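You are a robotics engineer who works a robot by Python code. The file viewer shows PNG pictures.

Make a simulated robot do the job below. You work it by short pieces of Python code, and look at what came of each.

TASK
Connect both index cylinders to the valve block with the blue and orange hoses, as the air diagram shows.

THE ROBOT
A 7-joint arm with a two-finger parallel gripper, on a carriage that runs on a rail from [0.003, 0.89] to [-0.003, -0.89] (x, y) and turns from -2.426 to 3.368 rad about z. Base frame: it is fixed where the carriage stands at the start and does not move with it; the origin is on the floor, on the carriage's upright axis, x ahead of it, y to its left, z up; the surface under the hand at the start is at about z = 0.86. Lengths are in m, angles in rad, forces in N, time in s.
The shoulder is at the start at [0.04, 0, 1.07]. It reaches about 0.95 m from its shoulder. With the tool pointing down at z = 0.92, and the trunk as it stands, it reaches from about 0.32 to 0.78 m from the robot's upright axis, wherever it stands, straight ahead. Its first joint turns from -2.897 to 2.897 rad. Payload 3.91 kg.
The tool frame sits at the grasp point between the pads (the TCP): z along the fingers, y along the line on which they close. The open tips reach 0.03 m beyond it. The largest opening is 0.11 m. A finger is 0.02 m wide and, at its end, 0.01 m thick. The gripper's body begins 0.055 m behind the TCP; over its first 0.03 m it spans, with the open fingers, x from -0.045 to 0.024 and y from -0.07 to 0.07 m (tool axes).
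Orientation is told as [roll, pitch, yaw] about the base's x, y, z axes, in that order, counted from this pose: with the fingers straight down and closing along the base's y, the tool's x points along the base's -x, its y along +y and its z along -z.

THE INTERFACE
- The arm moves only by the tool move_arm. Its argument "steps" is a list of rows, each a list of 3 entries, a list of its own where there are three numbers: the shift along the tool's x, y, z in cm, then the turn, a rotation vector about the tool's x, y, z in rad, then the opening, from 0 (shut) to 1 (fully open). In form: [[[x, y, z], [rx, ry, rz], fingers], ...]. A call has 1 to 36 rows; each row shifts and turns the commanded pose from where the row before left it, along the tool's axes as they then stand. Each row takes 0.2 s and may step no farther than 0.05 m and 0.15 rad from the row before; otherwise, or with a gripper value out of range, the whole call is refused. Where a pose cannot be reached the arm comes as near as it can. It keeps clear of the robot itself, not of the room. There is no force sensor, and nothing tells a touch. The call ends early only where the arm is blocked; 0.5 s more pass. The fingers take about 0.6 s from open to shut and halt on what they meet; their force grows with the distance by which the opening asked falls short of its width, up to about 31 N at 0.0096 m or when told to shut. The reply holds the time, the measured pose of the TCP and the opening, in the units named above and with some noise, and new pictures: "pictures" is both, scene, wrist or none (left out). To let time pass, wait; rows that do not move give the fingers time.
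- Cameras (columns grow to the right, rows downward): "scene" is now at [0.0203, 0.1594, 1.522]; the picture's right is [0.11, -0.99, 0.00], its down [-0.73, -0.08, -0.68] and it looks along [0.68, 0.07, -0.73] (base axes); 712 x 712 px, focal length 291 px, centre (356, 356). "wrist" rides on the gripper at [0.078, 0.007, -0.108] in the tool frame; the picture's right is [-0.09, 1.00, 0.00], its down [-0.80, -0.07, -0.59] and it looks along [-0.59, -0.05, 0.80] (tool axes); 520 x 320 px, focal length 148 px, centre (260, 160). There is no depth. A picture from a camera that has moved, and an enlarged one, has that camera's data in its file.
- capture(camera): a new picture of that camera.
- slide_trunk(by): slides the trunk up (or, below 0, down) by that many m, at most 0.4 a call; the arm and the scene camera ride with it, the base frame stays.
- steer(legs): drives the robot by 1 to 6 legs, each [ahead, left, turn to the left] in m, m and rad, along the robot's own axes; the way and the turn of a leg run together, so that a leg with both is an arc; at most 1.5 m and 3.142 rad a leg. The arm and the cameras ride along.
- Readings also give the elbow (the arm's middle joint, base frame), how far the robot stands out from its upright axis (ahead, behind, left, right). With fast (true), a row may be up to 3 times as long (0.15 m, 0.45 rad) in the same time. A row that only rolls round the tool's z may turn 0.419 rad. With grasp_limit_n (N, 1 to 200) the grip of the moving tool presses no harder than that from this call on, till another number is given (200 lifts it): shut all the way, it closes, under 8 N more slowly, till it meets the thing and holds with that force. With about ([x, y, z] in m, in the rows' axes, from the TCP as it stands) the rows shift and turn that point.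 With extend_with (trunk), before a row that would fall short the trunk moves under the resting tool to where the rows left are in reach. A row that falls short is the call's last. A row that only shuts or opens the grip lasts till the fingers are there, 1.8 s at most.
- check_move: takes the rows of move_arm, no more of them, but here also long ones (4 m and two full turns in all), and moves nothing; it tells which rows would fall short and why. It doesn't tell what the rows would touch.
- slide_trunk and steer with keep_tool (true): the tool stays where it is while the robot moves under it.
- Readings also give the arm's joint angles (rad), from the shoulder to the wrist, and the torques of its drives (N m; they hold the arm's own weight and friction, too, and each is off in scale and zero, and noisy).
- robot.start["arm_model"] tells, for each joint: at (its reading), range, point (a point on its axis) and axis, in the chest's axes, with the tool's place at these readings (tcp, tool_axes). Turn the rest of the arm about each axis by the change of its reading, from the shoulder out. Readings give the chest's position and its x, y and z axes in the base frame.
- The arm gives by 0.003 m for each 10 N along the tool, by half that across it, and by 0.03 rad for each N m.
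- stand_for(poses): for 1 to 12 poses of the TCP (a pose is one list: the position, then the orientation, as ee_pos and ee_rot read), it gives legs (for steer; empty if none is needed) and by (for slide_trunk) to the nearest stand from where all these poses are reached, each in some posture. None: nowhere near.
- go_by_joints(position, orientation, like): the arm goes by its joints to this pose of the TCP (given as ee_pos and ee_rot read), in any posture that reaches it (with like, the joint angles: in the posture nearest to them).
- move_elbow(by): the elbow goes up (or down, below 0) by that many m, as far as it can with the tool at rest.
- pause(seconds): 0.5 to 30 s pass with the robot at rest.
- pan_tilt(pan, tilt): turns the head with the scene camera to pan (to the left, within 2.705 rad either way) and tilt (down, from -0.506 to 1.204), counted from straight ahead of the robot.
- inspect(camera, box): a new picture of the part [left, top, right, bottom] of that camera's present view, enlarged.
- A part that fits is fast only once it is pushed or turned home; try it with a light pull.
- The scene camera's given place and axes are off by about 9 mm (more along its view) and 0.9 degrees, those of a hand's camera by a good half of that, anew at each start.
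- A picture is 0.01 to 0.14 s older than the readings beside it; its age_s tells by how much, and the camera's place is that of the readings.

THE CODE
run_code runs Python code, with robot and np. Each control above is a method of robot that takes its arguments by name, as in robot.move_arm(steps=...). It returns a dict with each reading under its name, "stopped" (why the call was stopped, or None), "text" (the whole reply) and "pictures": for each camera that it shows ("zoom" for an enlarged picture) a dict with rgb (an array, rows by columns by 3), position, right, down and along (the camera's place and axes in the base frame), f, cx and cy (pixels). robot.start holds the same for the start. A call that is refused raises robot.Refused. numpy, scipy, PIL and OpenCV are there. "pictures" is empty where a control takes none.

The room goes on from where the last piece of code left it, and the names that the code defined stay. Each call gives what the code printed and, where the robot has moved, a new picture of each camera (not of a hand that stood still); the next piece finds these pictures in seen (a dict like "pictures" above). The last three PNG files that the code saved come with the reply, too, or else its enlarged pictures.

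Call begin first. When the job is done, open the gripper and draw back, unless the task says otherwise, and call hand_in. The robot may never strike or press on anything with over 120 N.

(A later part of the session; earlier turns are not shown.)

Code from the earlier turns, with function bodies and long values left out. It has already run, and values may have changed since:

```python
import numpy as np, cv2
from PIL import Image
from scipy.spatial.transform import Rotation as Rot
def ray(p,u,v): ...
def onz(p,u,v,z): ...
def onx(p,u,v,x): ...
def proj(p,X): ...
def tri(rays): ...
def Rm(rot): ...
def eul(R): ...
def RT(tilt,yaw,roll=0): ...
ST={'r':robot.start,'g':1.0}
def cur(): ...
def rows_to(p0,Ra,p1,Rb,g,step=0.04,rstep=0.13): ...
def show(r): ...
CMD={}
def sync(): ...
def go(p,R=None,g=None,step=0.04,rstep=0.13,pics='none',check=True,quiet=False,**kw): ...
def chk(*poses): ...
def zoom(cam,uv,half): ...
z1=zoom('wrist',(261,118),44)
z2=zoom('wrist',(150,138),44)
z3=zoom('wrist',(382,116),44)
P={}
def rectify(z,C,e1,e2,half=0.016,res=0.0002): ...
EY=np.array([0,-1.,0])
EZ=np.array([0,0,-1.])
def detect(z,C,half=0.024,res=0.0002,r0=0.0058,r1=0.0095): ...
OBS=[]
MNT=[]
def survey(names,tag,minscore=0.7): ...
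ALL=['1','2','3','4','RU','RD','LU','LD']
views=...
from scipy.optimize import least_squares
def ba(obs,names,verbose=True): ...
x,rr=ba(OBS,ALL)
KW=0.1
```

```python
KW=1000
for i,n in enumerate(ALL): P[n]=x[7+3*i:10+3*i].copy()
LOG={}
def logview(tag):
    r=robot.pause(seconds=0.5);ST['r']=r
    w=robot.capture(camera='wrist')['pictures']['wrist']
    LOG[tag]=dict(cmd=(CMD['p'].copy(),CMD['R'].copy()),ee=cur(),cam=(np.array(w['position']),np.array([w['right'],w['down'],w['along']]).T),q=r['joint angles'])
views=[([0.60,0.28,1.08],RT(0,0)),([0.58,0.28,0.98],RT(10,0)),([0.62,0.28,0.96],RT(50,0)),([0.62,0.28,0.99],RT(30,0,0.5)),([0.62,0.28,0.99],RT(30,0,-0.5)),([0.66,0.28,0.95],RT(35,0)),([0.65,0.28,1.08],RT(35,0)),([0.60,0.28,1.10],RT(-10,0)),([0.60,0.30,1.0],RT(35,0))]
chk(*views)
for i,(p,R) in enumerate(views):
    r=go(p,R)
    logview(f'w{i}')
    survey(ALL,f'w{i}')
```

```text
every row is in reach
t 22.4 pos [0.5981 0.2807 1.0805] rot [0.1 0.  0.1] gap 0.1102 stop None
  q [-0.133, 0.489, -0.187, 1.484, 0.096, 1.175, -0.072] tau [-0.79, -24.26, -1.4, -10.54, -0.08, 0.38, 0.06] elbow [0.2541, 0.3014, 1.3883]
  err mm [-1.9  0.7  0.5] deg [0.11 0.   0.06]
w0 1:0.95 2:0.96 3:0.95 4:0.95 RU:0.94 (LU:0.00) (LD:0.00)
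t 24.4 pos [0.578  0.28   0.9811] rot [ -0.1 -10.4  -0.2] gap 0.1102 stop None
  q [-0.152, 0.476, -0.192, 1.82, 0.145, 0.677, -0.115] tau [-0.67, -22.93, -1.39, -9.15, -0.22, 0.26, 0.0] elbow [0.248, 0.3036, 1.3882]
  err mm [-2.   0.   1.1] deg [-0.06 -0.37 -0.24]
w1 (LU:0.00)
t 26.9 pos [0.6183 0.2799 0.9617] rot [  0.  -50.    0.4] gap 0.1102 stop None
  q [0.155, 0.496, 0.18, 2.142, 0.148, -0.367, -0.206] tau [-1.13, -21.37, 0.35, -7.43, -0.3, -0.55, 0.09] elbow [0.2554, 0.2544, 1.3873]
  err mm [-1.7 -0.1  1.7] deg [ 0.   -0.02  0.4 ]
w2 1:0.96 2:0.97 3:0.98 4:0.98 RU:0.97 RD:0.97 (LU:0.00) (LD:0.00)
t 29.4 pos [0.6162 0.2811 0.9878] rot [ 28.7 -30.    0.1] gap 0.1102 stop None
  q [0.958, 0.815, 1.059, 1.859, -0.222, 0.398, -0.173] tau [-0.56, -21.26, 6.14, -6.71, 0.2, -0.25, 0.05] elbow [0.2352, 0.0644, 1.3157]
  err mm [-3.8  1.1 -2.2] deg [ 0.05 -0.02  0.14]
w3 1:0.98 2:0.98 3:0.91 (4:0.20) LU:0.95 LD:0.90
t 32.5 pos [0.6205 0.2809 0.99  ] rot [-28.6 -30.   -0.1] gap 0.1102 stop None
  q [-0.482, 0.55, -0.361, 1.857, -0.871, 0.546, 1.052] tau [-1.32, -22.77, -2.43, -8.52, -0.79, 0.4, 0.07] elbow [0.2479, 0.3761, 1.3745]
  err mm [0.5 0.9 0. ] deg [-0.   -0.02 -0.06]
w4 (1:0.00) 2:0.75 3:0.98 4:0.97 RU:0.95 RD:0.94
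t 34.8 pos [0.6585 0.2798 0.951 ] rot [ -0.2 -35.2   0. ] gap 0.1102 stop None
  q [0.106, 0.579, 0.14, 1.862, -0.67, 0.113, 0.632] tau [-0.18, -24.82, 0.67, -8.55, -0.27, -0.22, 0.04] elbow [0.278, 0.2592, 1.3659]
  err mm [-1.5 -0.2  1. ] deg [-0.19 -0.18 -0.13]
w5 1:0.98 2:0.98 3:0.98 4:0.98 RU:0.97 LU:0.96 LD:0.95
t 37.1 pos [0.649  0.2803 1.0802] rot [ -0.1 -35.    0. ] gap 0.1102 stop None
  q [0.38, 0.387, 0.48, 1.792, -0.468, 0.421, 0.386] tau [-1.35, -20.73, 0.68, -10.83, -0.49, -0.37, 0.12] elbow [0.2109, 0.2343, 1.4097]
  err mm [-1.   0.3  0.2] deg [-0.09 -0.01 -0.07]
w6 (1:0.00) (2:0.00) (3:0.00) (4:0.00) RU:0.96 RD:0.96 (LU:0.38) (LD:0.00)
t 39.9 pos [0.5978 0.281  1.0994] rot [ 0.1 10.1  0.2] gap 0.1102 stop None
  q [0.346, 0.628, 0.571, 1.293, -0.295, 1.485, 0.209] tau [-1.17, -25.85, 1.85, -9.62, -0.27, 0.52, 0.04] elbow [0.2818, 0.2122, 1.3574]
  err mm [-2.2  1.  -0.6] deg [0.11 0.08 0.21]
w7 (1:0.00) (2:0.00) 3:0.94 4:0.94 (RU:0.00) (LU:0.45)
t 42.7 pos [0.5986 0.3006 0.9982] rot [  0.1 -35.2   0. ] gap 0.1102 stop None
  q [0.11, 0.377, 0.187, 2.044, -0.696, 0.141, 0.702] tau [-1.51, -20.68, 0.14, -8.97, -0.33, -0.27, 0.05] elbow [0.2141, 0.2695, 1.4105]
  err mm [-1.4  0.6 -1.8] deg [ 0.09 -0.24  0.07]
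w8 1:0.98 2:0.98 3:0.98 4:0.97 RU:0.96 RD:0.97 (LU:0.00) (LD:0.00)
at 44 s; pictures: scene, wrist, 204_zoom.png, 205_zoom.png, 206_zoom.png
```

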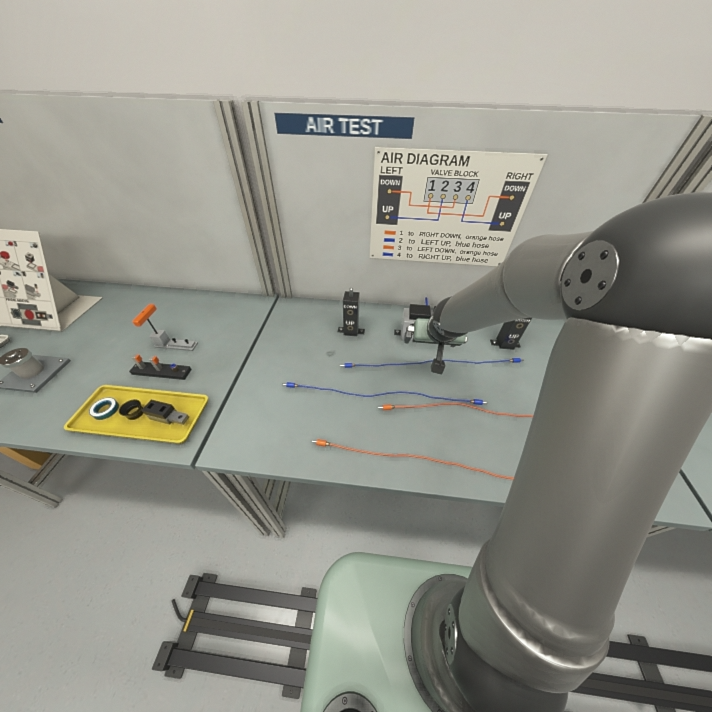

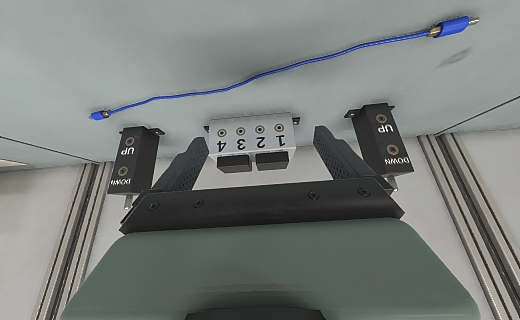

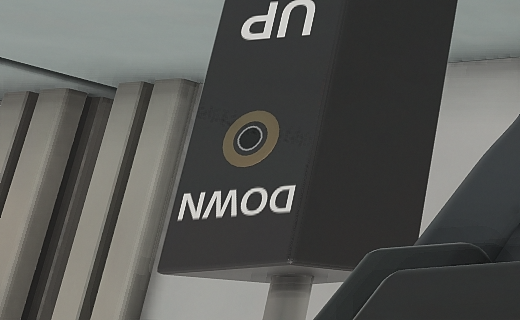

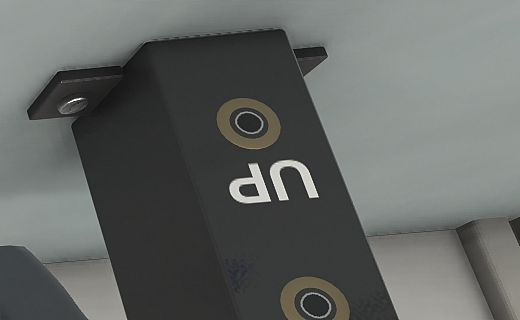

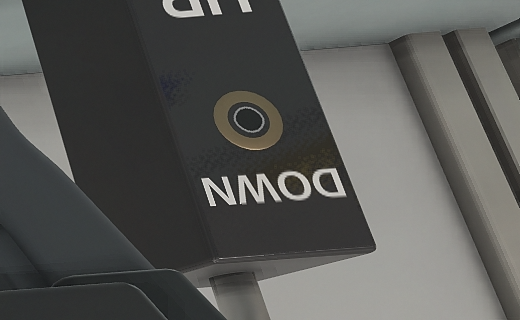

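```python
good=[o for o in OBS if o['s']>0.92]
x,rr=ba(good,ALL)
for t in sorted(set(o['tag'] for o in good)):
    print(t,' '.join(f"{o['n']}({e[0]:.2f},{e[1]:.2f})" for o,e in zip(good,rr) if o['tag']==t))
ms=[(L['ee'][1].T@(L['cam'][0]-L['ee'][0]),L['ee'][1].T@L['cam'][1]) for L in LOG.values()]+MNT
mt=np.mean([m[0] for m in ms],0);mR=Rot.from_matrix([m[1] for m in ms]).mean().as_matrix()
print('nominal',mt,np.std([m[0] for m in ms],0),mR)
for t,L in LOG.items():
    Rt=L['cam'][1]@mR.T;pt=L['cam'][0]-Rt@mt
    print(t,'cam-cmd',((pt-L['cmd'][0])*1000).round(1),np.degrees(Rot.from_matrix(Rt@L['cmd'][1].T).as_rotvec()).round(2),'ee-cmd',((L['ee'][0]-L['cmd'][0])*1000).round(1))
for src in ['cam','ee','cmd']:
    ob=[]
    for o in good:
        if o['tag'] in LOG:
            o=dict(o)
            if src!='cam':
                p,R=LOG[o['tag']][src];o['pos']=p+R@mt;o['Rc']=R@mR
            ob.append(o)
    print(src);ba(ob,ALL)
```

```text
rms 0.5129359369807914 rot deg [-0.2911  0.0819  0.5663] dt mm [-0.0183 -0.3225  2.6953] k -1.0428668790519865e-06 sd [2.6005 1.3713 1.0338 0.7342 1.079  0.3989 0.4802 0.535  0.7227 0.6649]
1 [0.7348 0.3348 0.8954]
2 [0.7347 0.2968 0.8954]
3 [0.7346 0.2588 0.8954]
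4 [0.7345 0.2207 0.8954]
RU [0.7341 0.0278 0.8958]
RD [0.7347 0.0272 0.9586]
LU [0.7354 0.5278 0.8951]
LD [0.7349 0.5278 0.9584]
a 1(-0.33,-0.69) 2(-0.40,-0.73) 3(-0.51,-0.92) 4(-0.62,-0.96) RU(-0.96,-0.89) RD(-1.03,-0.66) LU(-0.35,-0.29) LD(-0.05,-0.27)
v0 1(1.01,-0.22) 2(1.05,-0.21) 3(1.02,-0.42) 4(0.95,-0.43) RU(0.80,-0.30) LU(0.51,-0.10) LD(0.97,-0.07)
v1 1(0.30,1.22) 2(0.30,1.28) 3(0.23,1.21) 4(0.25,1.22) LU(0.09,0.79) LD(0.21,0.71)
v2 1(0.09,-0.05) 2(0.13,-0.08) 3(0.05,-0.21) 4(0.04,-0.20) RU(0.06,-0.17) LU(0.05,0.01) LD(-0.12,0.03)
v3 1(-0.14,0.51) 2(-0.12,0.61) 3(-0.26,0.41) 4(-0.34,0.40) LU(-0.13,0.21)
v4 1(-0.13,0.40) 2(-0.09,0.42) 3(-0.02,0.23) 4(-0.02,0.18) RU(0.30,0.14)
v5 1(0.35,-0.24) 2(0.39,-0.26) 3(0.45,-0.40) 4(0.45,-0.43) RD(0.07,-0.38)
v6 1(-0.77,0.49) 2(-0.79,0.57) 3(-0.92,0.51) 4(-1.01,0.60) RU(-1.07,0.92)
w0 1(-0.94,-0.19) 2(-0.84,-0.22) 3(-0.84,-0.41) 4(-0.82,-0.45) RU(-0.81,-0.45)
w2 1(0.59,0.13) 2(0.61,0.14) 3(0.48,-0.02) 4(0.36,-0.05) RU(-0.05,0.01) RD(-0.09,0.01)
w3 1(-0.10,-1.05) 2(-0.31,-1.01) LU(0.35,-0.94)
w4 3(-0.04,0.24) 4(-0.04,0.26) RU(0.01,0.40) RD(0.01,0.37)
w5 1(-0.27,-0.16) 2(-0.16,-0.15) 3(-0.10,-0.36) 4(-0.05,-0.36) RU(0.05,-0.20) LU(-1.05,-0.03) LD(-0.52,-0.13)
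w6 RU(0.48,0.28) RD(0.46,0.55)
w7 3(-0.01,0.35) 4(0.04,0.36)
w8 1(0.60,0.20) 2(0.53,0.22) 3(0.40,0.02) 4(0.30,0.03) RU(0.05,0.03) RD(-0.02,0.11)
nominal [ 0.0768  0.007  -0.1093] [0.0014 0.0007 0.0007] [[-0.0886 -0.801  -0.592 ]
 [ 0.9961 -0.0712 -0.0528]
 [ 0.0002 -0.5944  0.8042]]
w0 cam-cmd [-2.6  1.2 -0.1] [ 0.22 -0.14  0.05] ee-cmd [-1.9  0.8  0.2]
w1 cam-cmd [-2.7  1.1 -0.4] [ 0.09 -0.16 -0.08] ee-cmd [-2.1  0.   1. ]
w2 cam-cmd [-1.  -0.6  0.5] [-0.01  0.04  0.32] ee-cmd [-1.8  0.1  1.6]
w3 cam-cmd [-0.2  1.1 -0.7] [ 0.07 -0.01  0.1 ] ee-cmd [-3.9  1.2 -2.4]
w4 cam-cmd [-1.1 -0.3 -0.1] [-0.    0.18 -0.04] ee-cmd [-0.7 -0.6  0.3]
w5 cam-cmd [-1.9  1.   0.6] [-0.02  0.02 -0.08] ee-cmd [-1.8 -0.1  0.8]
w6 cam-cmd [-1.4  0.3 -0.2] [-0.12 -0.05 -0.2 ] ee-cmd [-1.   0.5  0. ]
w7 cam-cmd [-4.   0.9  0.4] [0.08 0.08 0.12] ee-cmd [-2.   1.  -0.7]
w8 cam-cmd [-0.5  0.3 -1.6] [-0.11 -0.24  0.  ] ee-cmd [-1.3  0.8 -1.6]
cam
code9:21: RuntimeWarning: invalid value encountered in sqrt
  print('rms',rr.std(),'rot deg',np.degrees(s.x[:3]),'dt mm',s.x[3:6]*1000,'k',s.x[6],'sd',np.sqrt(np.diag(cov))[:10]*1000)
rms 0.26096060623960393 rot deg [-0.3633 -0.0699  1.0328] dt mm [1.2122 1.479  6.154 ] k 2.086449236133241e-05 sd [1.6847 1.926  1.7829 0.8054 0.8486 0.8656 0.2604 0.6501 0.7386 0.8268]
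1 [0.7365 0.3348 0.8983]
2 [0.7362 0.2973 0.898 ]
3 [0.7354 0.2596 0.898 ]
4 [0.7352 0.2221 0.8978]
RU [0.735  0.0305 0.8963]
RD [0.7352 0.03   0.9586]
LU [0.7436 0.5325 0.8963]
LD [0.7961 0.5954 0.9518]
ee
rms 0.6101894971285851 rot deg [-0.3617 -0.4592 -0.0455] dt mm [ 2.5609 -2.1167  2.1712] k -2.2471722347395353e-06 sd [4.7605 4.2508 5.7786 2.1293 2.3489 2.3377 0.6076 2.4613 2.1566 2.179 ]
1 [0.7338 0.3344 0.8939]
2 [0.7341 0.2964 0.8942]
3 [0.7346 0.2581 0.8945]
4 [0.7348 0.2197 0.8949]
RU [0.7324 0.0264 0.8977]
RD [0.7319 0.0279 0.9607]
LU [0.7104 0.4988 0.9039]
LD [0.7628 0.5611 0.9487]
cmd
rms 0.3051977010653266 rot deg [-0.2153  0.2794  0.4544] dt mm [-0.7216 -0.8044  4.1341] k 1.5744652803175635e-05 sd [2.2475 1.7123 2.2047 0.8225 1.0954 1.0092 0.3042 0.9866 1.0049 1.0855]
1 [0.7364 0.3342 0.8944]
2 [0.7365 0.2963 0.8944]
3 [0.7377 0.2581 0.8939]
4 [0.7375 0.2201 0.894 ]
RU [0.7375 0.027  0.8945]
RD [0.7373 0.0273 0.9577]
LU [0.7491 0.5428 0.8874]
LD [0.7533 0.548  0.9539]
at 44 s; pictures: none, as the robot has not moved
```

```python
dRc=Rot.from_rotvec(x[:3]).as_matrix();dtc=np.array([-0.0002,-0.0003,0.003])
yc=0.2778
P={'1':[0.7347,yc+0.057,0.8953],'2':[0.7347,yc+0.019,0.8953],'3':[0.7347,yc-0.019,0.8953],'4':[0.7347,yc-0.057,0.8953],'RU':[0.7347,yc-0.25,0.8953],'RD':[0.7347,yc-0.25,0.9583],'LU':[0.7347,yc+0.25,0.8953],'LD':[0.7347,yc+0.25,0.9583]}
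P={k:np.array(v) for k,v in P.items()}
def corr(z):
    z=dict(z);Rc=np.array([z['right'],z['down'],z['along']]).T
    z['position']=np.array(z['position'])+Rc@dtc;Rc=Rc@dRc
    z['right'],z['down'],z['along']=Rc.T
    return z
camT=mt+mR@dtc; camR=mR@dRc   # true camera in tool frame
def intool(z):
    z=dict(z);z['position']=camT;z['right'],z['down'],z['along']=camR.T;return z
print(camT,camR)
r=robot.slide_trunk(by=-0.15,keep_tool=True);ST['r']=r;show(r);print(r['chest position'],r['stands out'])
sync()
r=go([0.58,0.40,1.0],RT(35,0),g=0.4);r=robot.pause(seconds=1);print(r['finger_gap'])
f1=zoom('wrist',(260,145),60)
r=go(CMD['p'],g=0.15);r=robot.pause(seconds=1);print(r['finger_gap'])
f2=zoom('wrist',(260,145),44)
```

```text
[ 0.0753  0.0066 -0.1067] [[-0.0957 -0.7971 -0.5962]
 [ 0.9954 -0.0807 -0.0518]
 [-0.0069 -0.5984  0.8012]]
t 46.5 pos [0.6008 0.3005 0.9996] rot [  0.  -35.1   0. ] gap 0.1102 stop None
  q [0.506, 0.202, 0.63, 1.857, -0.33, 0.524, 0.311] tau [-1.33, -14.29, 0.37, -10.67, -0.36, -0.39, 0.09] elbow [0.1422, 0.2505, 1.2884]
[0.0014, 0.2802, 0.9218] [0.624, 0.209, 0.82, 1.381]
t 47.5 pos [0.579  0.4012 0.9985] rot [ -0.3 -35.2   0.2] gap 0.0436 stop None
  q [0.239, 0.187, 0.59, 1.869, -0.531, 0.581, 0.677] tau [-0.87, -14.88, 0.8, -10.9, -0.43, -0.3, 0.02] elbow [0.1436, 0.2791, 1.2869]
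  err mm [-1.   1.2 -1.5] deg [-0.23 -0.18  0.06]
0.0436
t 49.0 pos [0.579  0.4016 0.9986] rot [ -0.2 -35.2   0.2] gap 0.0165 stop None
  q [0.241, 0.187, 0.59, 1.869, -0.529, 0.581, 0.674] tau [-1.34, -15.51, 0.49, -10.56, -0.48, -0.17, 0.07] elbow [0.1436, 0.2791, 1.2869]
  err mm [-1.   1.6 -1.4] deg [-0.14 -0.18  0.13]
0.0165
at 50 s; pictures: scene, wrist, 211_zoom.png, 214_zoom.png
```

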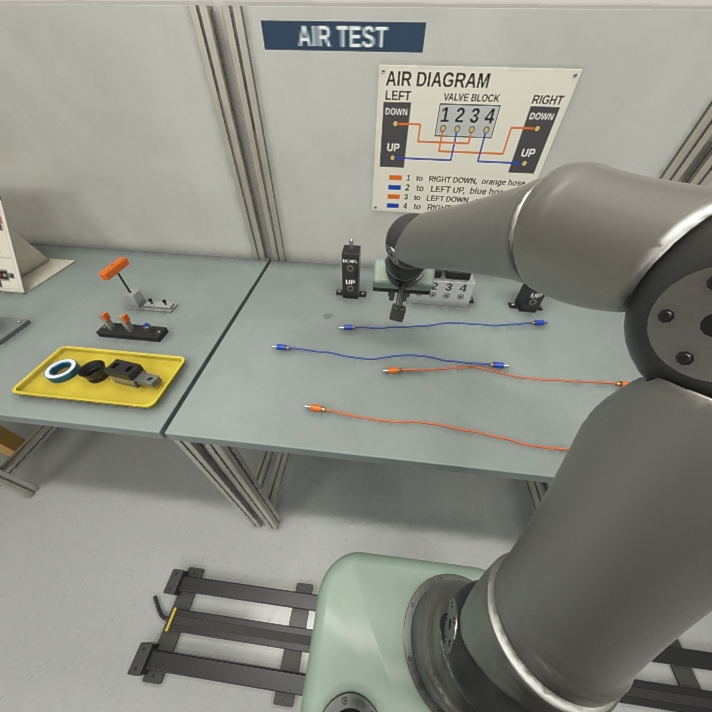

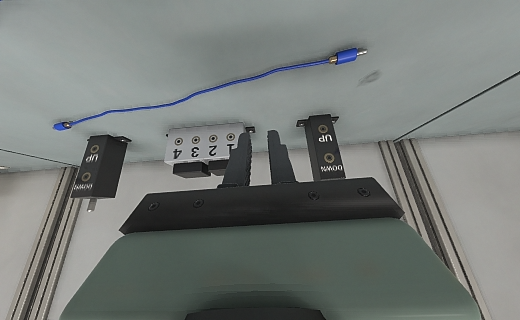

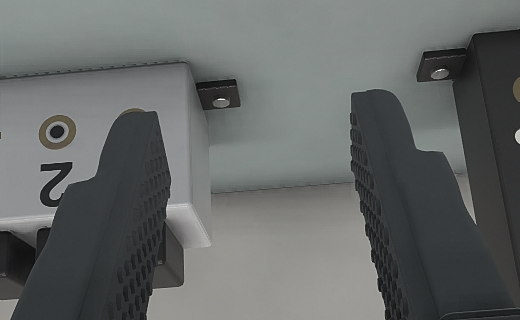

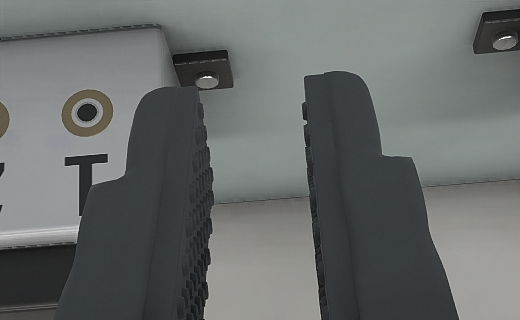

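```python
def ony(p,u,v,y):
    o,d=ray(p,u,v); return o+d*(y-o[1])/d[1]
for f,a,b,gap in [(f1,(157,111),(351,93),0.0436),(f2,(198,87),(304,76),0.0165)]:
    ft=intool(f)
    for zt in [0.028,0.030,0.032]:
        A=onz(ft,*a,zt);B=onz(ft,*b,zt);print(gap,zt,A,B,B[1]-A[1],(A[1]+B[1])/2)
w=corr(robot.capture(camera='wrist')['pictures']['wrist'])
zb=corr(zoom('wrist',(348,56),44))
print(onz(w,347,56,0.858))
zc=corr(zoom('wrist',(325,125),44))
```

```text
0.0436 0.028 [ 0.0101 -0.0226  0.028 ] [0.0102 0.0221 0.028 ] 0.04466074972194018 -0.00027044054966761724
0.0436 0.03 [ 0.0092 -0.023   0.03  ] [0.0093 0.0223 0.03  ] 0.045323716390717916 -0.0003727501996120819
0.0436 0.032 [ 0.0082 -0.0235  0.032 ] [0.0083 0.0225 0.032 ] 0.04598668305949564 -0.00047505984955654654
0.0165 0.028 [ 0.01   -0.0092  0.028 ] [0.0102 0.0087 0.028 ] 0.017936446651508647 -0.00027129243329755606
0.0165 0.03 [ 0.009  -0.0095  0.03  ] [0.0093 0.0087 0.03  ] 0.018202704301912988 -0.00037361472903179715
0.0165 0.032 [ 0.008  -0.0097  0.032 ] [0.0083 0.0088 0.032 ] 0.018468961952317328 -0.00047593702476603737
[0.61   0.5234 0.858 ]
at 50 s; pictures: 217_zoom.png, 218_zoom.png
```

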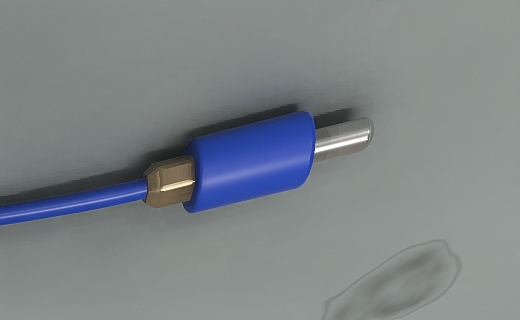

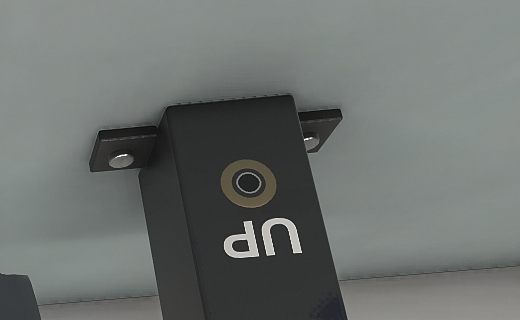

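```python
print('table',onx(zc,230,100,0.7347),onx(zc,167,106,0.7347),onx(zc,293,95,0.7347),'port',onx(zc,248.5,183,0.7347))
print('block base',onx(corr(z1),250,63,0.7347),onx(corr(z1),305.5,131,0.7347))
b1L=np.array([0.61,0.5234,0.858])
def look(X,half=44):
    w=corr(robot.capture(camera='wrist')['pictures']['wrist'])
    return corr(zoom('wrist',proj(w,X),half))
chk((b1L+[0,-0.02,0.14],RT(35,90)),(b1L+[0,-0.017,0.022],RT(35,90)))
r=go(b1L+[0.0,0,0.09],RT(0,0),g=0.6);robot.pause(seconds=0.5)
za=look(b1L)
r=go(b1L+[0,-0.02,0.09],RT(10,90));robot.pause(seconds=0.5)
zd=look(b1L)
```

```text
table [0.7347 0.5252 0.8629] [0.7347 0.5028 0.863 ] [0.7347 0.5472 0.8632] port [0.7347 0.5254 0.8966]
block base [0.7347 0.278  0.8633] [0.7347 0.2968 0.8963]
every row is in reach
t 51.5 pos [0.607  0.5239 0.9481] rot [ 0.   0.3 -0.1] gap 0.066 stop None
  q [-0.056, 0.719, 0.646, 1.166, -0.412, 1.388, 0.653] tau [-0.75, -27.15, 2.91, -9.15, -0.04, 0.28, 0.03] elbow [0.312, 0.317, 1.1863]
  err mm [-3.   0.5  0.1] deg [ 0.    0.29 -0.06]
t 55.0 pos [0.6082 0.504  0.947 ] rot [  0.1 -10.   90.2] gap 0.066 stop None
  q [0.25, 0.81, 1.059, 1.271, -0.559, 1.319, -0.853] tau [-0.97, -26.01, 4.64, -8.24, 0.12, 0.25, 0.11] elbow [0.3291, 0.2393, 1.1698]
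  err mm [-1.8  0.6 -1. ] deg [0.03 0.11 0.2 ]
at 55 s; pictures: scene, wrist, 223_zoom.png, 227_zoom.png
```

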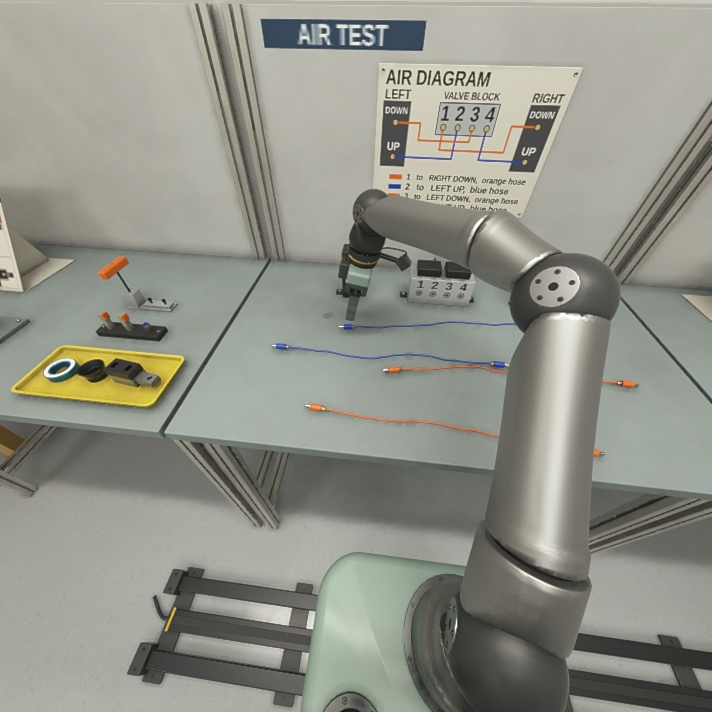

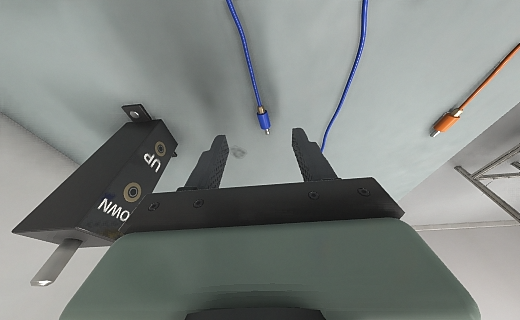

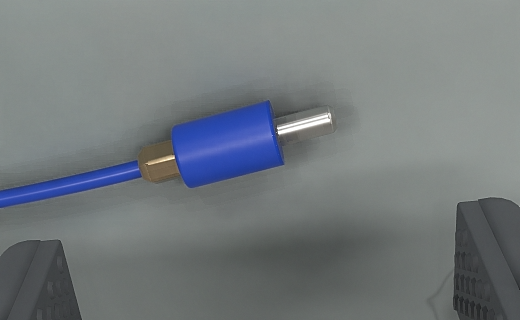

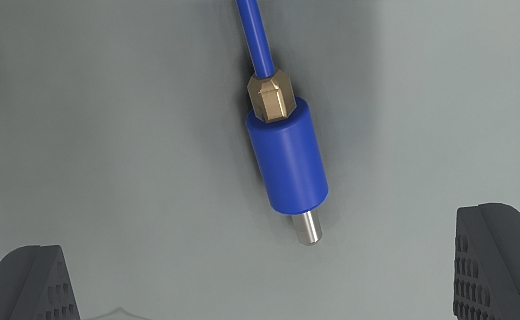

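```python
def colmask(rgb,col):
    f=cv2.GaussianBlur(rgb.astype(np.float32),(0,0),0.8)
    if col=='b': s=(f[...,2]-np.maximum(f[...,0],f[...,1]))/(f[...,2]+25)
    else: s=(f[...,0]-f[...,2])/(f[...,0]+25)*np.clip((f[...,0]-f[...,1])/(f[...,0]+10)/0.33,0,1)**2
    return s
def sleeve_pts(z,col,near=None,thr=None,openk=0):
    s=colmask(z['rgb'],col)
    if thr is None: thr=0.25 if col=='b' else 0.36
    s=cv2.resize(s,None,fx=2,fy=2,interpolation=cv2.INTER_LINEAR)
    m=(s>thr).astype(np.uint8)
    if openk: m=cv2.morphologyEx(m,cv2.MORPH_OPEN,cv2.getStructuringElement(cv2.MORPH_ELLIPSE,(openk,openk)))
    n,lab,st,cen=cv2.connectedComponentsWithStats(m)
    dt=cv2.distanceTransform(m,cv2.DIST_L2,3)
    if near is not None:
        yy,xx=np.mgrid[:m.shape[0],:m.shape[1]];dt=dt*(np.hypot(xx/2-near[0],yy/2-near[1])<near[2])
    k=lab[np.unravel_index(dt.argmax(),dt.shape)]
    c=max(cv2.findContours((lab==k).astype(np.uint8),cv2.RETR_EXTERNAL,cv2.CHAIN_APPROX_NONE)[0],key=len)[:,0,:]
    return (c+0.5)/2
def projN(z,X):
    d=X-z['position'];zz=d@z['along']
    return np.stack([z['cx']+z['f']*(d@z['right'])/zz,z['cy']+z['f']*(d@z['down'])/zz],-1)
def frame(a):
    e1=np.cross([0,0,1.],a) if abs(a[2])<0.95 else np.cross([0,1.,0],a);e1/=np.linalg.norm(e1);return e1,np.cross(a,e1)
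TH=np.linspace(0,2*np.pi,72,endpoint=False)
def ring(C,a,s,r):
    e1,e2=frame(a);return C+s*a+r*(np.cos(TH)[:,None]*e1+np.sin(TH)[:,None]*e2)
def cylpts(C,a,L,r,ch=0.0005):
    return np.vstack([ring(C,a,-L/2,r-ch),ring(C,a,-L/2+ch,r),ring(C,a,L/2-ch,r),ring(C,a,L/2,r-ch)])
DIRS=np.stack([np.cos(TH),np.sin(TH)],1)
def axis(yaw,pit): return np.array([np.cos(yaw)*np.cos(pit),np.sin(yaw)*np.cos(pit),np.sin(pit)])
def hull_dist(z,pts,C,a,L,r):
    # signed distance of outline points from the model silhouette (px)
    m=projN(z,cylpts(C,a,L,r))
    ax=projN(z,np.array([C-a*0.005,C+a*0.005]));t=np.arctan2(*(ax[1]-ax[0])[::-1])
    h=cv2.convexHull(m.astype(np.float32),returnPoints=False)[:,0];H=m[h]
    e=np.roll(H,-1,0)-H;l=np.linalg.norm(e,axis=1);ok=l>1e-6
    nrm=np.stack([e[ok,1],-e[ok,0]],1)/l[ok,None];H=H[ok]
    if ((H-H.mean(0))*nrm).sum()<0: nrm=-nrm
    return (pts@nrm.T-(H*nrm).sum(1)).max(1)
def draw(z,C,a,L,r,pts=None,pin=(0.014,0.003)):
    im=cv2.resize(z['rgb'],None,fx=2,fy=2,interpolation=cv2.INTER_CUBIC)
    if pts is not None:
        for p in pts[::3]: cv2.circle(im,tuple((p*2).astype(int)),1,(255,255,0),-1)
    for s,rr in [(-L/2,r),(L/2,r),(L/2+pin[0],pin[1])]:
        cv2.polylines(im,[np.round((projN(z,ring(C,a,s,rr))*2-0.5)*16).astype(np.int32)],True,(0,255,0),1,cv2.LINE_AA,4)
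    return im
zs=[zb,za,zd];pts=[sleeve_pts(z,'b') for z in zs]
def res(x):
    out=[]
    for i,(z,p) in enumerate(zip(zs,pts)):
        out.append(hull_dist(z,p[::4]+x[7+2*i:9+2*i],x[:3]/1000,axis(x[3],x[4]),x[5]/1000,x[6]/1000))
    return np.r_[np.concatenate(out),x[7:]*0.5]
s=least_squares(res,np.r_[598,515,870,np.pi/2+0.1,0,24,7.5,np.zeros(6)],loss='soft_l1',f_scale=1,x_scale=np.r_[1,1,1,.05,.05,1,1,np.ones(6)*3])
s=least_squares(res,s.x,loss='cauchy',f_scale=0.7,x_scale=np.r_[1,1,1,.05,.05,1,1,np.ones(6)*3])
print(s.x,np.degrees(s.x[3:5]))
xx=s.x
ims=[]
for i,z in enumerate(zs):
    z=dict(z);z['cx']-=xx[7+2*i];z['cy']-=xx[8+2*i]
    ims.append(draw(z,xx[:3]/1000,axis(xx[3],xx[4]),xx[5]/1000,xx[6]/1000,pts[i])[100:540,200:840])
Image.fromarray(np.vstack(ims)).save('fit.png')
```

```text
[603.0304 517.6018 867.4235   1.733   -0.0005  21.7295   6.8564   6.5484   0.0607   2.8089   3.4504   0.5066  -0.3131] [99.2914 -0.0287]
at 55 s; pictures: fit.png
```

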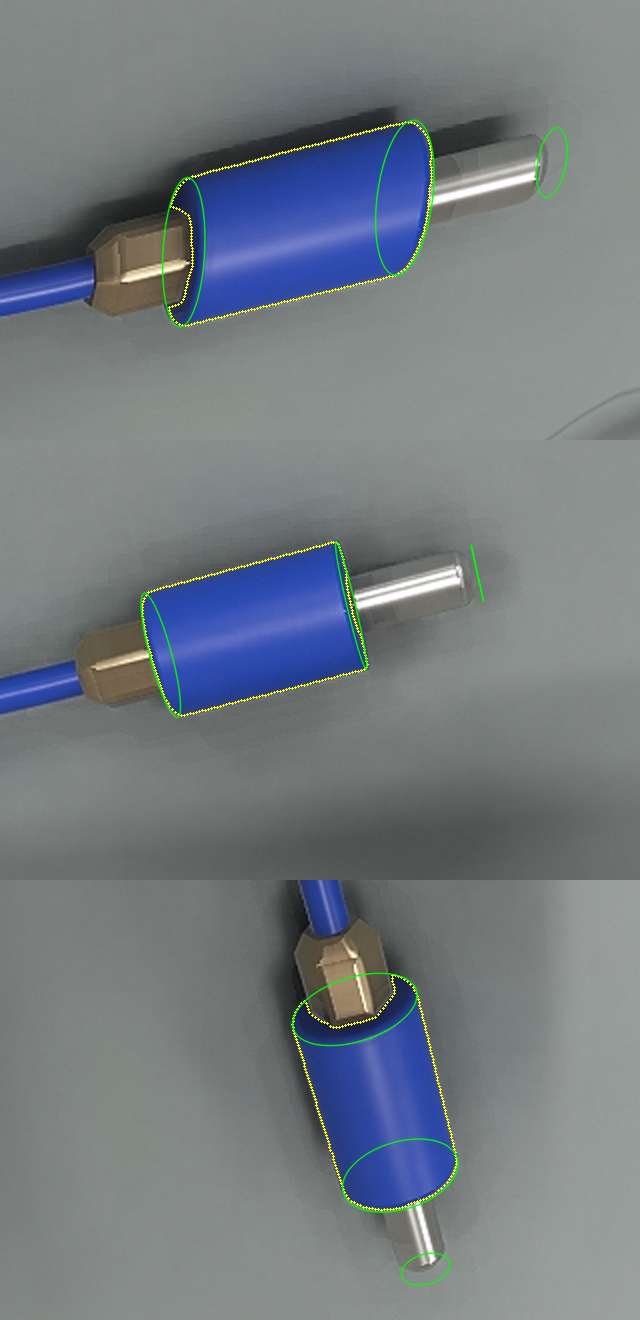

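```python
SL,SR,PL=0.0218,0.0069,0.0128
ZT=0.8615; TILT=30
CMD['p']=CMD['p']+np.array([-0.0015,0.0007,-0.0007])
def incmd(z):
    z=dict(z);z['position']=CMD['p']+CMD['R']@camT;z['right'],z['down'],z['along']=(CMD['R']@camR).T;return z
def wcam(): return incmd(dict(f=148.3,cx=260.,cy=160.))
def lookc(X,half=44):
    z0=zoom('wrist',proj(wcam(),X),half);z=incmd(z0);c=corr(z0)
    z['dpos']=c['position']-z['position'];return z
def fitplug(z,col,C0,yaw0,zw=1.0,save='fit.png'):
    uv=proj(z,C0)
    pts=sleeve_pts(z,col,near=(uv[0],uv[1],120))
    c=(pts.max(0)+pts.min(0))/2
    C1=onz(z,*c,ZT+0.007)
    def res(x): return np.r_[hull_dist(z,pts[::3],x[:3]/1000,axis(x[3],0),SL,SR),(x[2]-(ZT+0.007)*1000)*zw*np.ones(25)]
    best=None
    for dy in [0,-0.3,0.3]:
        s=least_squares(res,np.r_[C1*1000,yaw0+dy],loss='soft_l1',x_scale=[1,1,1,.05])
        s=least_squares(res,s.x,loss='cauchy',f_scale=0.7,x_scale=[1,1,1,.05])
        if best is None or s.cost<best.cost: best=s
    x=best.x;C=x[:3]/1000
    if save: Image.fromarray(draw(z,C,axis(x[3],0),SL,SR,pts,(PL,0.003))).save(save)
    print('plug',C,'yaw',round(np.degrees(x[3]),2),'medres',np.median(np.abs(res(x)[:-25])).round(2),'cam-cmd',(z['dpos']*1000).round(1))
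    return C,x[3]
ALONG,DROP=0.0155,0.0250
def grasp_pose(C,yaw):
    return np.array([C[0],C[1],ZT+0.007])-ALONG*axis(yaw,0)+[0,0,DROP],RT(TILT,np.degrees(yaw))
C,yw=np.array([0.603,0.5176,0.8685]),np.radians(99.3)
p,R=grasp_pose(C,yw)
r=go(p+[0,0,0.03],R,g=0.36);robot.pause(seconds=0.6)
z=lookc(C);fitplug(z,'b',C,yw,zw=0.01);C,yw=fitplug(z,'b',C,yw)
```

```text
t 56.5 pos [0.6047 0.5025 0.9212] rot [ -0.2 -29.8  99.6] gap 0.0399 stop None
  q [0.449, 0.946, 1.229, 1.377, -0.417, 1.148, -1.112] tau [-0.72, -26.52, 6.62, -6.69, 0.49, 0.01, 0.08] elbow [0.3422, 0.1736, 1.1327]
  err mm [-0.8  0.2 -2.3] deg [-0.17 -0.23  0.22]
plug [0.6035 0.5193 0.8666] yaw 99.22 medres 0.43 cam-cmd [-0.4 -0.4 -0.3]
plug [0.6037 0.5176 0.8679] yaw 99.26 medres 0.62 cam-cmd [-0.4 -0.4 -0.3]
at 57 s; pictures: scene, wrist, fit.png
```

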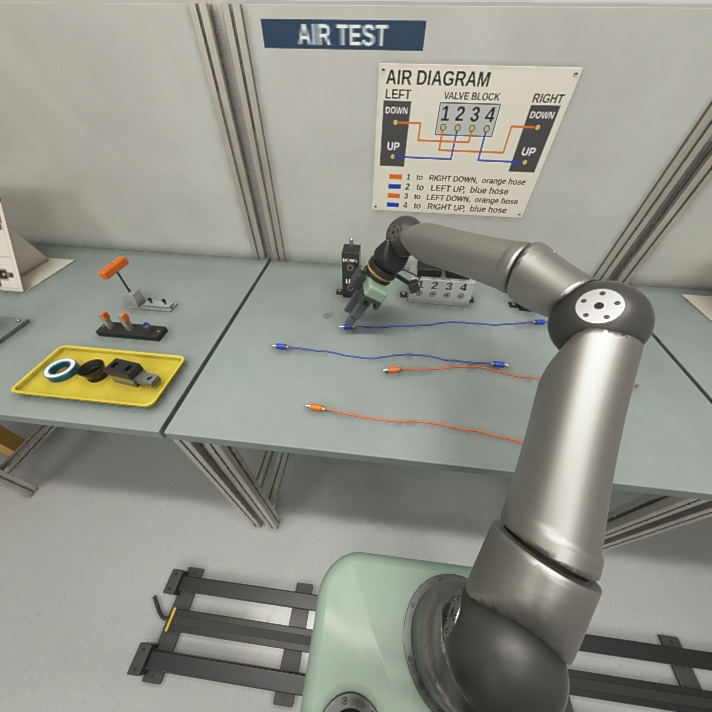

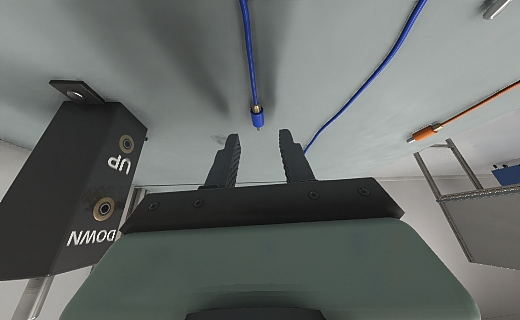

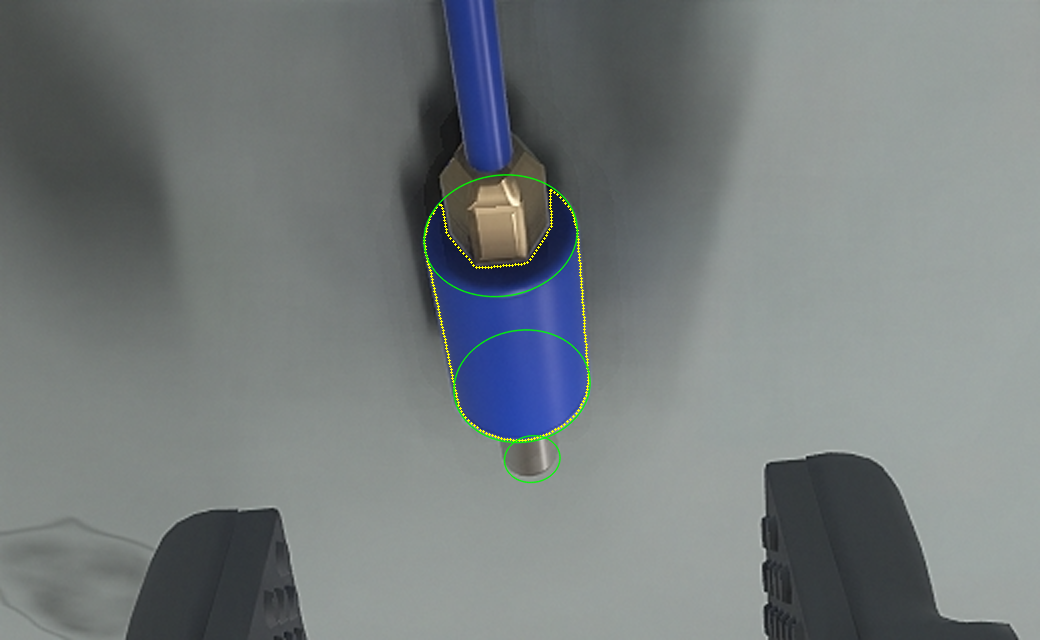

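```python
ZT=0.8608
C,yw=fitplug(z,'b',C,yw)
p,R=grasp_pose(C,yw)
r=go(p+[0,0,0.008],R,step=0.015)
r=go(p,R,step=0.004);r=robot.pause(seconds=0.6);show(r)
z=lookc(C);fitplug(z,'b',C,yw,zw=0.01);C2,yw2=fitplug(z,'b',C,yw)
zs_=robot.inspect(camera='scene',box=[320,280,400,360])
Image.fromarray(zs_['pictures']['zoom']['rgb']).save('sc.png')
```

```text
plug [0.6036 0.518  0.8676] yaw 99.27 medres 0.58 cam-cmd [-0.4 -0.4 -0.3]
t 57.9 pos [0.6056 0.502  0.9003] rot [  0.1 -29.7  99.4] gap 0.0399 stop None
  q [0.445, 0.967, 1.208, 1.401, -0.429, 1.11, -1.117] tau [-1.07, -26.52, 6.67, -6.38, 0.32, 0.05, 0.08] elbow [0.3453, 0.1758, 1.1267]
  err mm [-0.5 -0.7 -0.5] deg [-0.27  0.01  0.11]
t 58.9 pos [0.6066 0.504  0.8918] rot [  0.1 -29.7  99.4] gap 0.0399 stop None
  q [0.443, 0.976, 1.199, 1.408, -0.435, 1.094, -1.121] tau [-1.18, -26.37, 6.77, -7.13, 0.36, 0.13, 0.09] elbow [0.3485, 0.1752, 1.1219]
  err mm [ 0.5  1.3 -1. ] deg [-0.27  0.01  0.11]
t 59.5 pos [0.6065 0.5039 0.892 ] rot [  0.1 -29.7  99.4] gap 0.0399 stop None
  q [0.443, 0.976, 1.199, 1.408, -0.435, 1.094, -1.121] tau [-1.08, -26.74, 6.93, -7.03, 0.42, 0.17, 0.14] elbow [0.3485, 0.1752, 1.1219]
plug [0.6025 0.5203 0.8659] yaw 99.07 medres 0.54 cam-cmd [-1.1  0.3  1.2]
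plug [0.6029 0.5177 0.8672] yaw 99.1 medres 0.64 cam-cmd [-1.1  0.3  1.2]
at 60 s; pictures: scene, wrist, fit.png, sc.png
```

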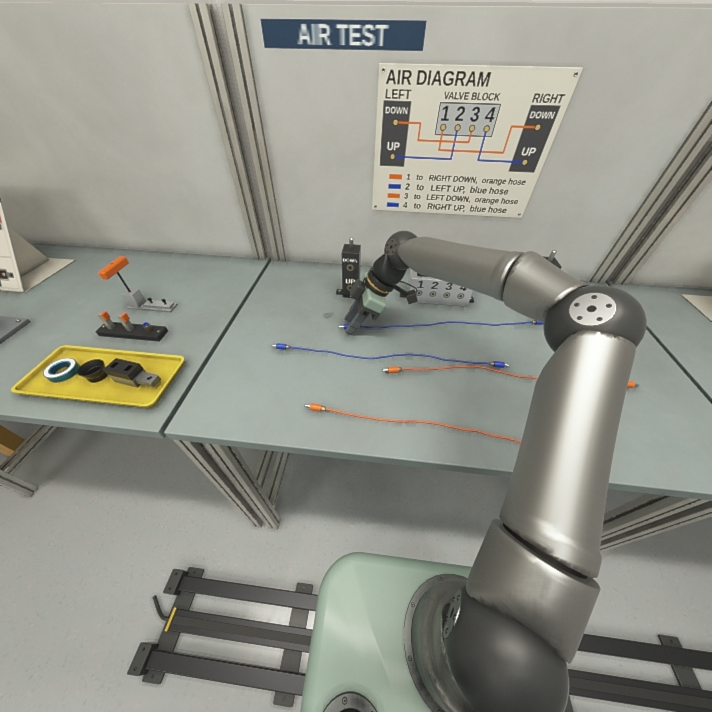

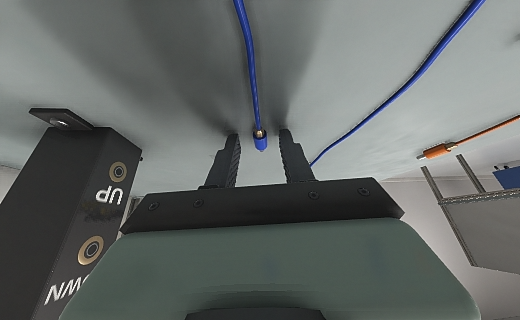

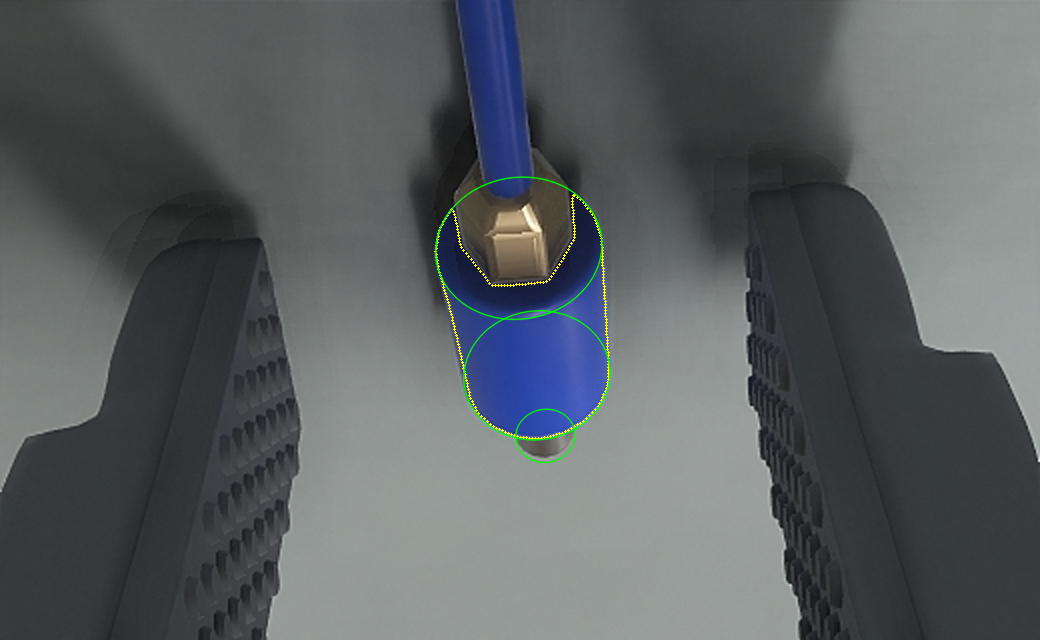

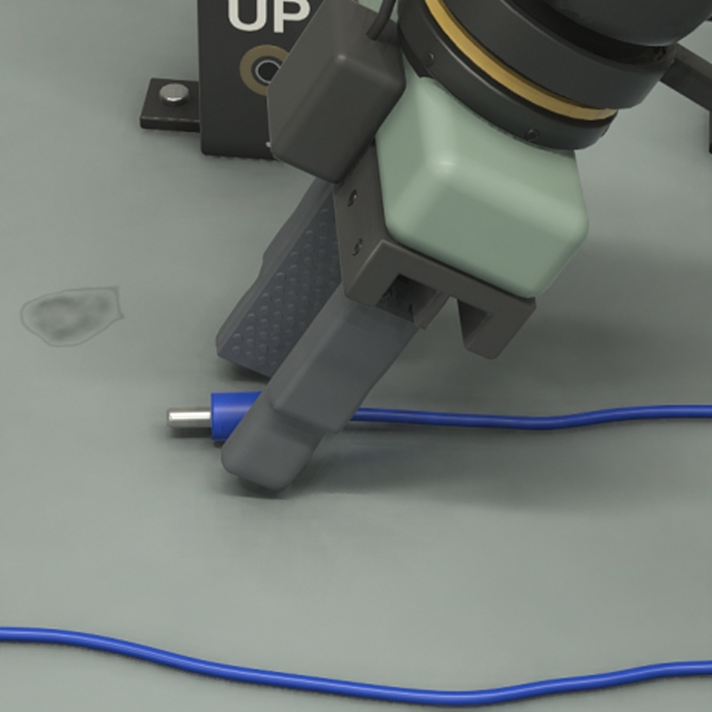

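```python
def grip(gs,pics='none'):
    r=robot.move_arm(steps=[[[0,0,0],[0,0,0],float(g)] for g in gs],pictures=pics);ST['r']=r;ST['g']=gs[-1];print('gap',r['finger_gap'],r['stopped']);return r
p,R=grasp_pose(C2,yw2);p[2]-=0.0005
r=go(p,R,quiet=True)
grip([0.26,0.19,0.15,0.12,0.08,0.0,0.0])
zg0=zoom('wrist',(260,140),44)
r=go(p+[0,0,0.04],step=0.01);robot.pause(seconds=0.5)
zg1=zoom('wrist',(260,140),44)
zs_=robot.inspect(camera='scene',box=[320,270,400,350])
```

```text
gap 0.0122 None
t 63.5 pos [0.6043 0.5012 0.9335] rot [  0.2 -29.7  98.9] gap 0.0122 stop None
  q [0.45, 0.941, 1.248, 1.365, -0.422, 1.169, -1.093] tau [-0.86, -27.73, 7.19, -7.6, 0.44, 0.15, 0.13] elbow [0.3402, 0.1746, 1.1319]
  err mm [-1.  -1.2  1.2] deg [-0.34  0.1  -0.13]
at 64 s; pictures: scene, wrist, 241_zoom.png, 244_zoom.png, 245_zoom.png
```

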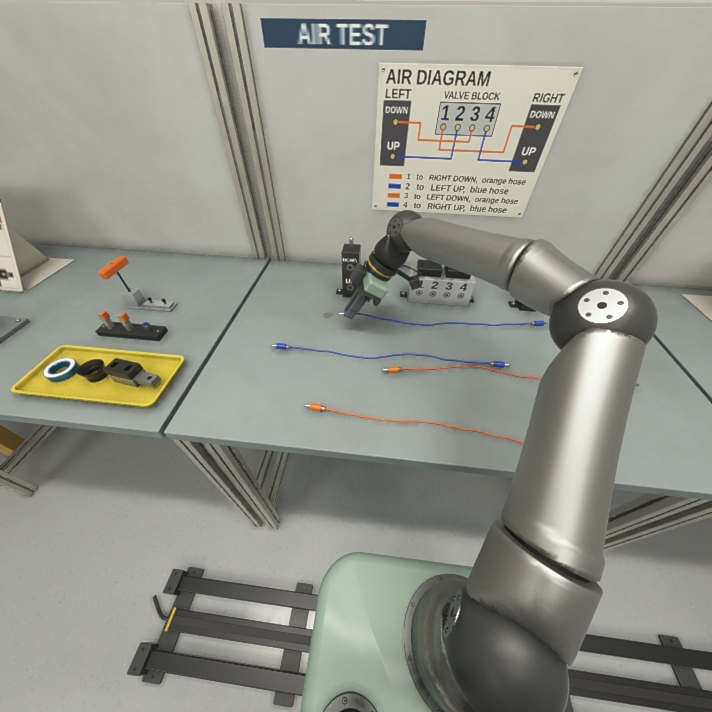

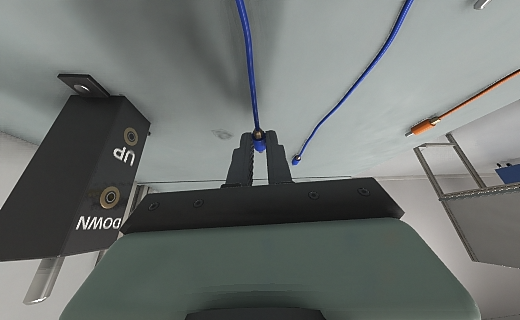

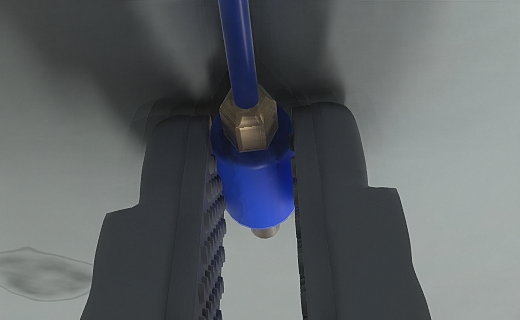

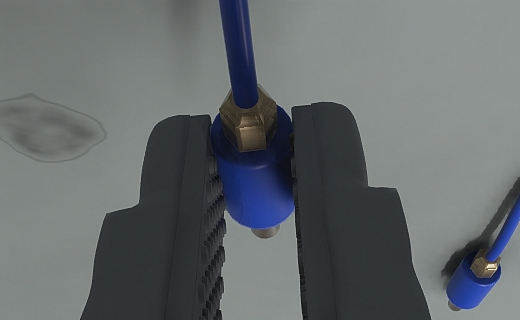

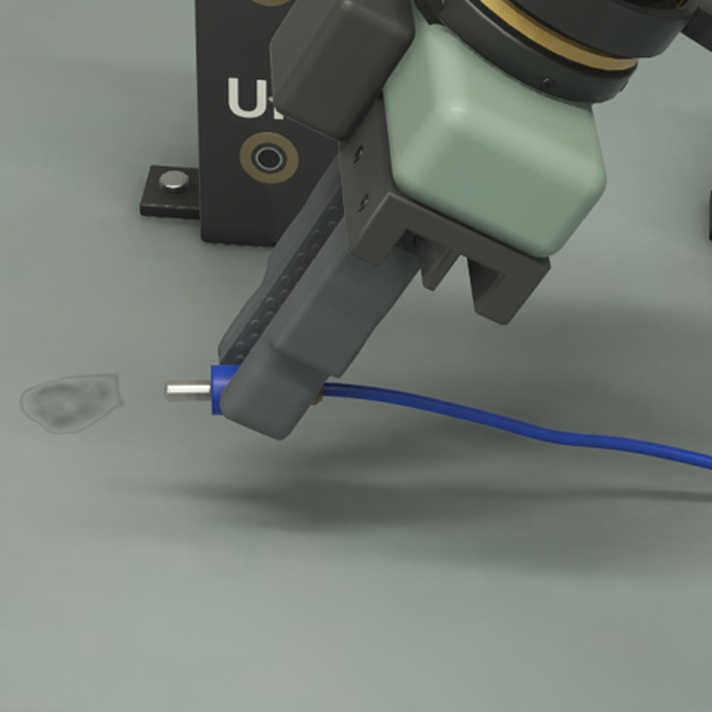

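```python
def toolview(z): return intool(z)
RH=RT(TILT,0)   # tool orientation for insertion
def inH(z):
    # camera in a level frame at the TCP (x along the plug)
    z=dict(z);z['position']=RH@camT;z['right'],z['down'],z['along']=(RH@camR).T;return z
def fitheld(z0,col,drop,zw=1.0,pitchw=100,save='fit.png'):
    z=inH(z0);C0=np.array([ALONG,0,-drop]);uv=proj(z,C0)
    pts=sleeve_pts(z,col,near=(uv[0],uv[1],120))
    def res(x): return np.r_[hull_dist(z,pts[::2],x[:3]/1000,axis(x[3],x[4]),SL,SR),(x[2]+drop*1000)*zw*np.ones(25),x[3]*20*np.ones(9),x[4]*pitchw*np.ones(9)]
    s=least_squares(res,np.r_[C0*1000,0,0],loss='cauchy',f_scale=2,x_scale=[1,1,1,.05,.05])
    s=least_squares(res,s.x,loss='cauchy',f_scale=0.7,x_scale=[1,1,1,.05,.05])
    x=s.x;C=x[:3]/1000;a=axis(x[3],x[4])
    if save: Image.fromarray(draw(z,C,a,SL,SR,pts,(PL,0.003))).save(save)
    print('held',x[:3].round(2),'yaw,pitch',np.degrees(x[3:]).round(2),'tip',((C+a*(SL/2+PL))*1000).round(2))
    return C,a
fitheld(zg0,'b',0.0248);fitheld(zg1,'b',0.0248);fitheld(zg1,'b',0.0248,zw=0.01,pitchw=0.1)
pre=np.array([0.655,0.527,0.93])
chk((CMD['p']+[0,0.02,0],RH),(pre,RH))
r=go([0.60,0.525,0.935],RH,rstep=0.1)
r=go(pre,RH,step=0.02);robot.pause(seconds=0.6)
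zg2=zoom('wrist',(260,140),44);Ch,ah=fitheld(zg2,'b',0.0248)
```

```text
held [ 16.72  -0.45 -24.94] yaw,pitch [-0.47  0.19] tip [ 40.42  -0.64 -24.85]
held [ 33.26  -1.85 -34.69] yaw,pitch [ 2.46 18.4 ] tip [ 55.72  -0.88 -27.21]
held [ 37.12  -2.19 -36.97] yaw,pitch [ 4.43 26.65] tip [ 58.24  -0.55 -26.34]
every row is in reach
t 68.4 pos [0.5989 0.5252 0.9356] rot [ -0.2 -29.8   0.2] gap 0.0122 stop None
  q [-0.225, 0.426, 0.353, 1.669, -0.632, 0.696, 0.925] tau [-0.56, -23.05, 0.87, -10.07, -0.47, -0.03, 0.05] elbow [0.2214, 0.3382, 1.2534]
  err mm [-1.1  0.2  0.6] deg [-0.15  0.21  0.14]
t 69.4 pos [0.654  0.5261 0.9297] rot [ -0.1 -29.8   0.3] gap 0.0122 stop None
  q [-0.194, 0.562, 0.375, 1.477, -0.642, 0.749, 0.855] tau [-0.84, -26.35, 1.27, -10.17, -0.67, -0.09, 0.11] elbow [0.2667, 0.338, 1.221]
  err mm [-1.  -0.9 -0.3] deg [-0.05  0.21  0.26]
held [ 16.15  -0.42 -24.94] yaw,pitch [0.16 1.32] tip [ 39.84  -0.36 -24.39]
at 70 s; pictures: scene, wrist, fit.png
```

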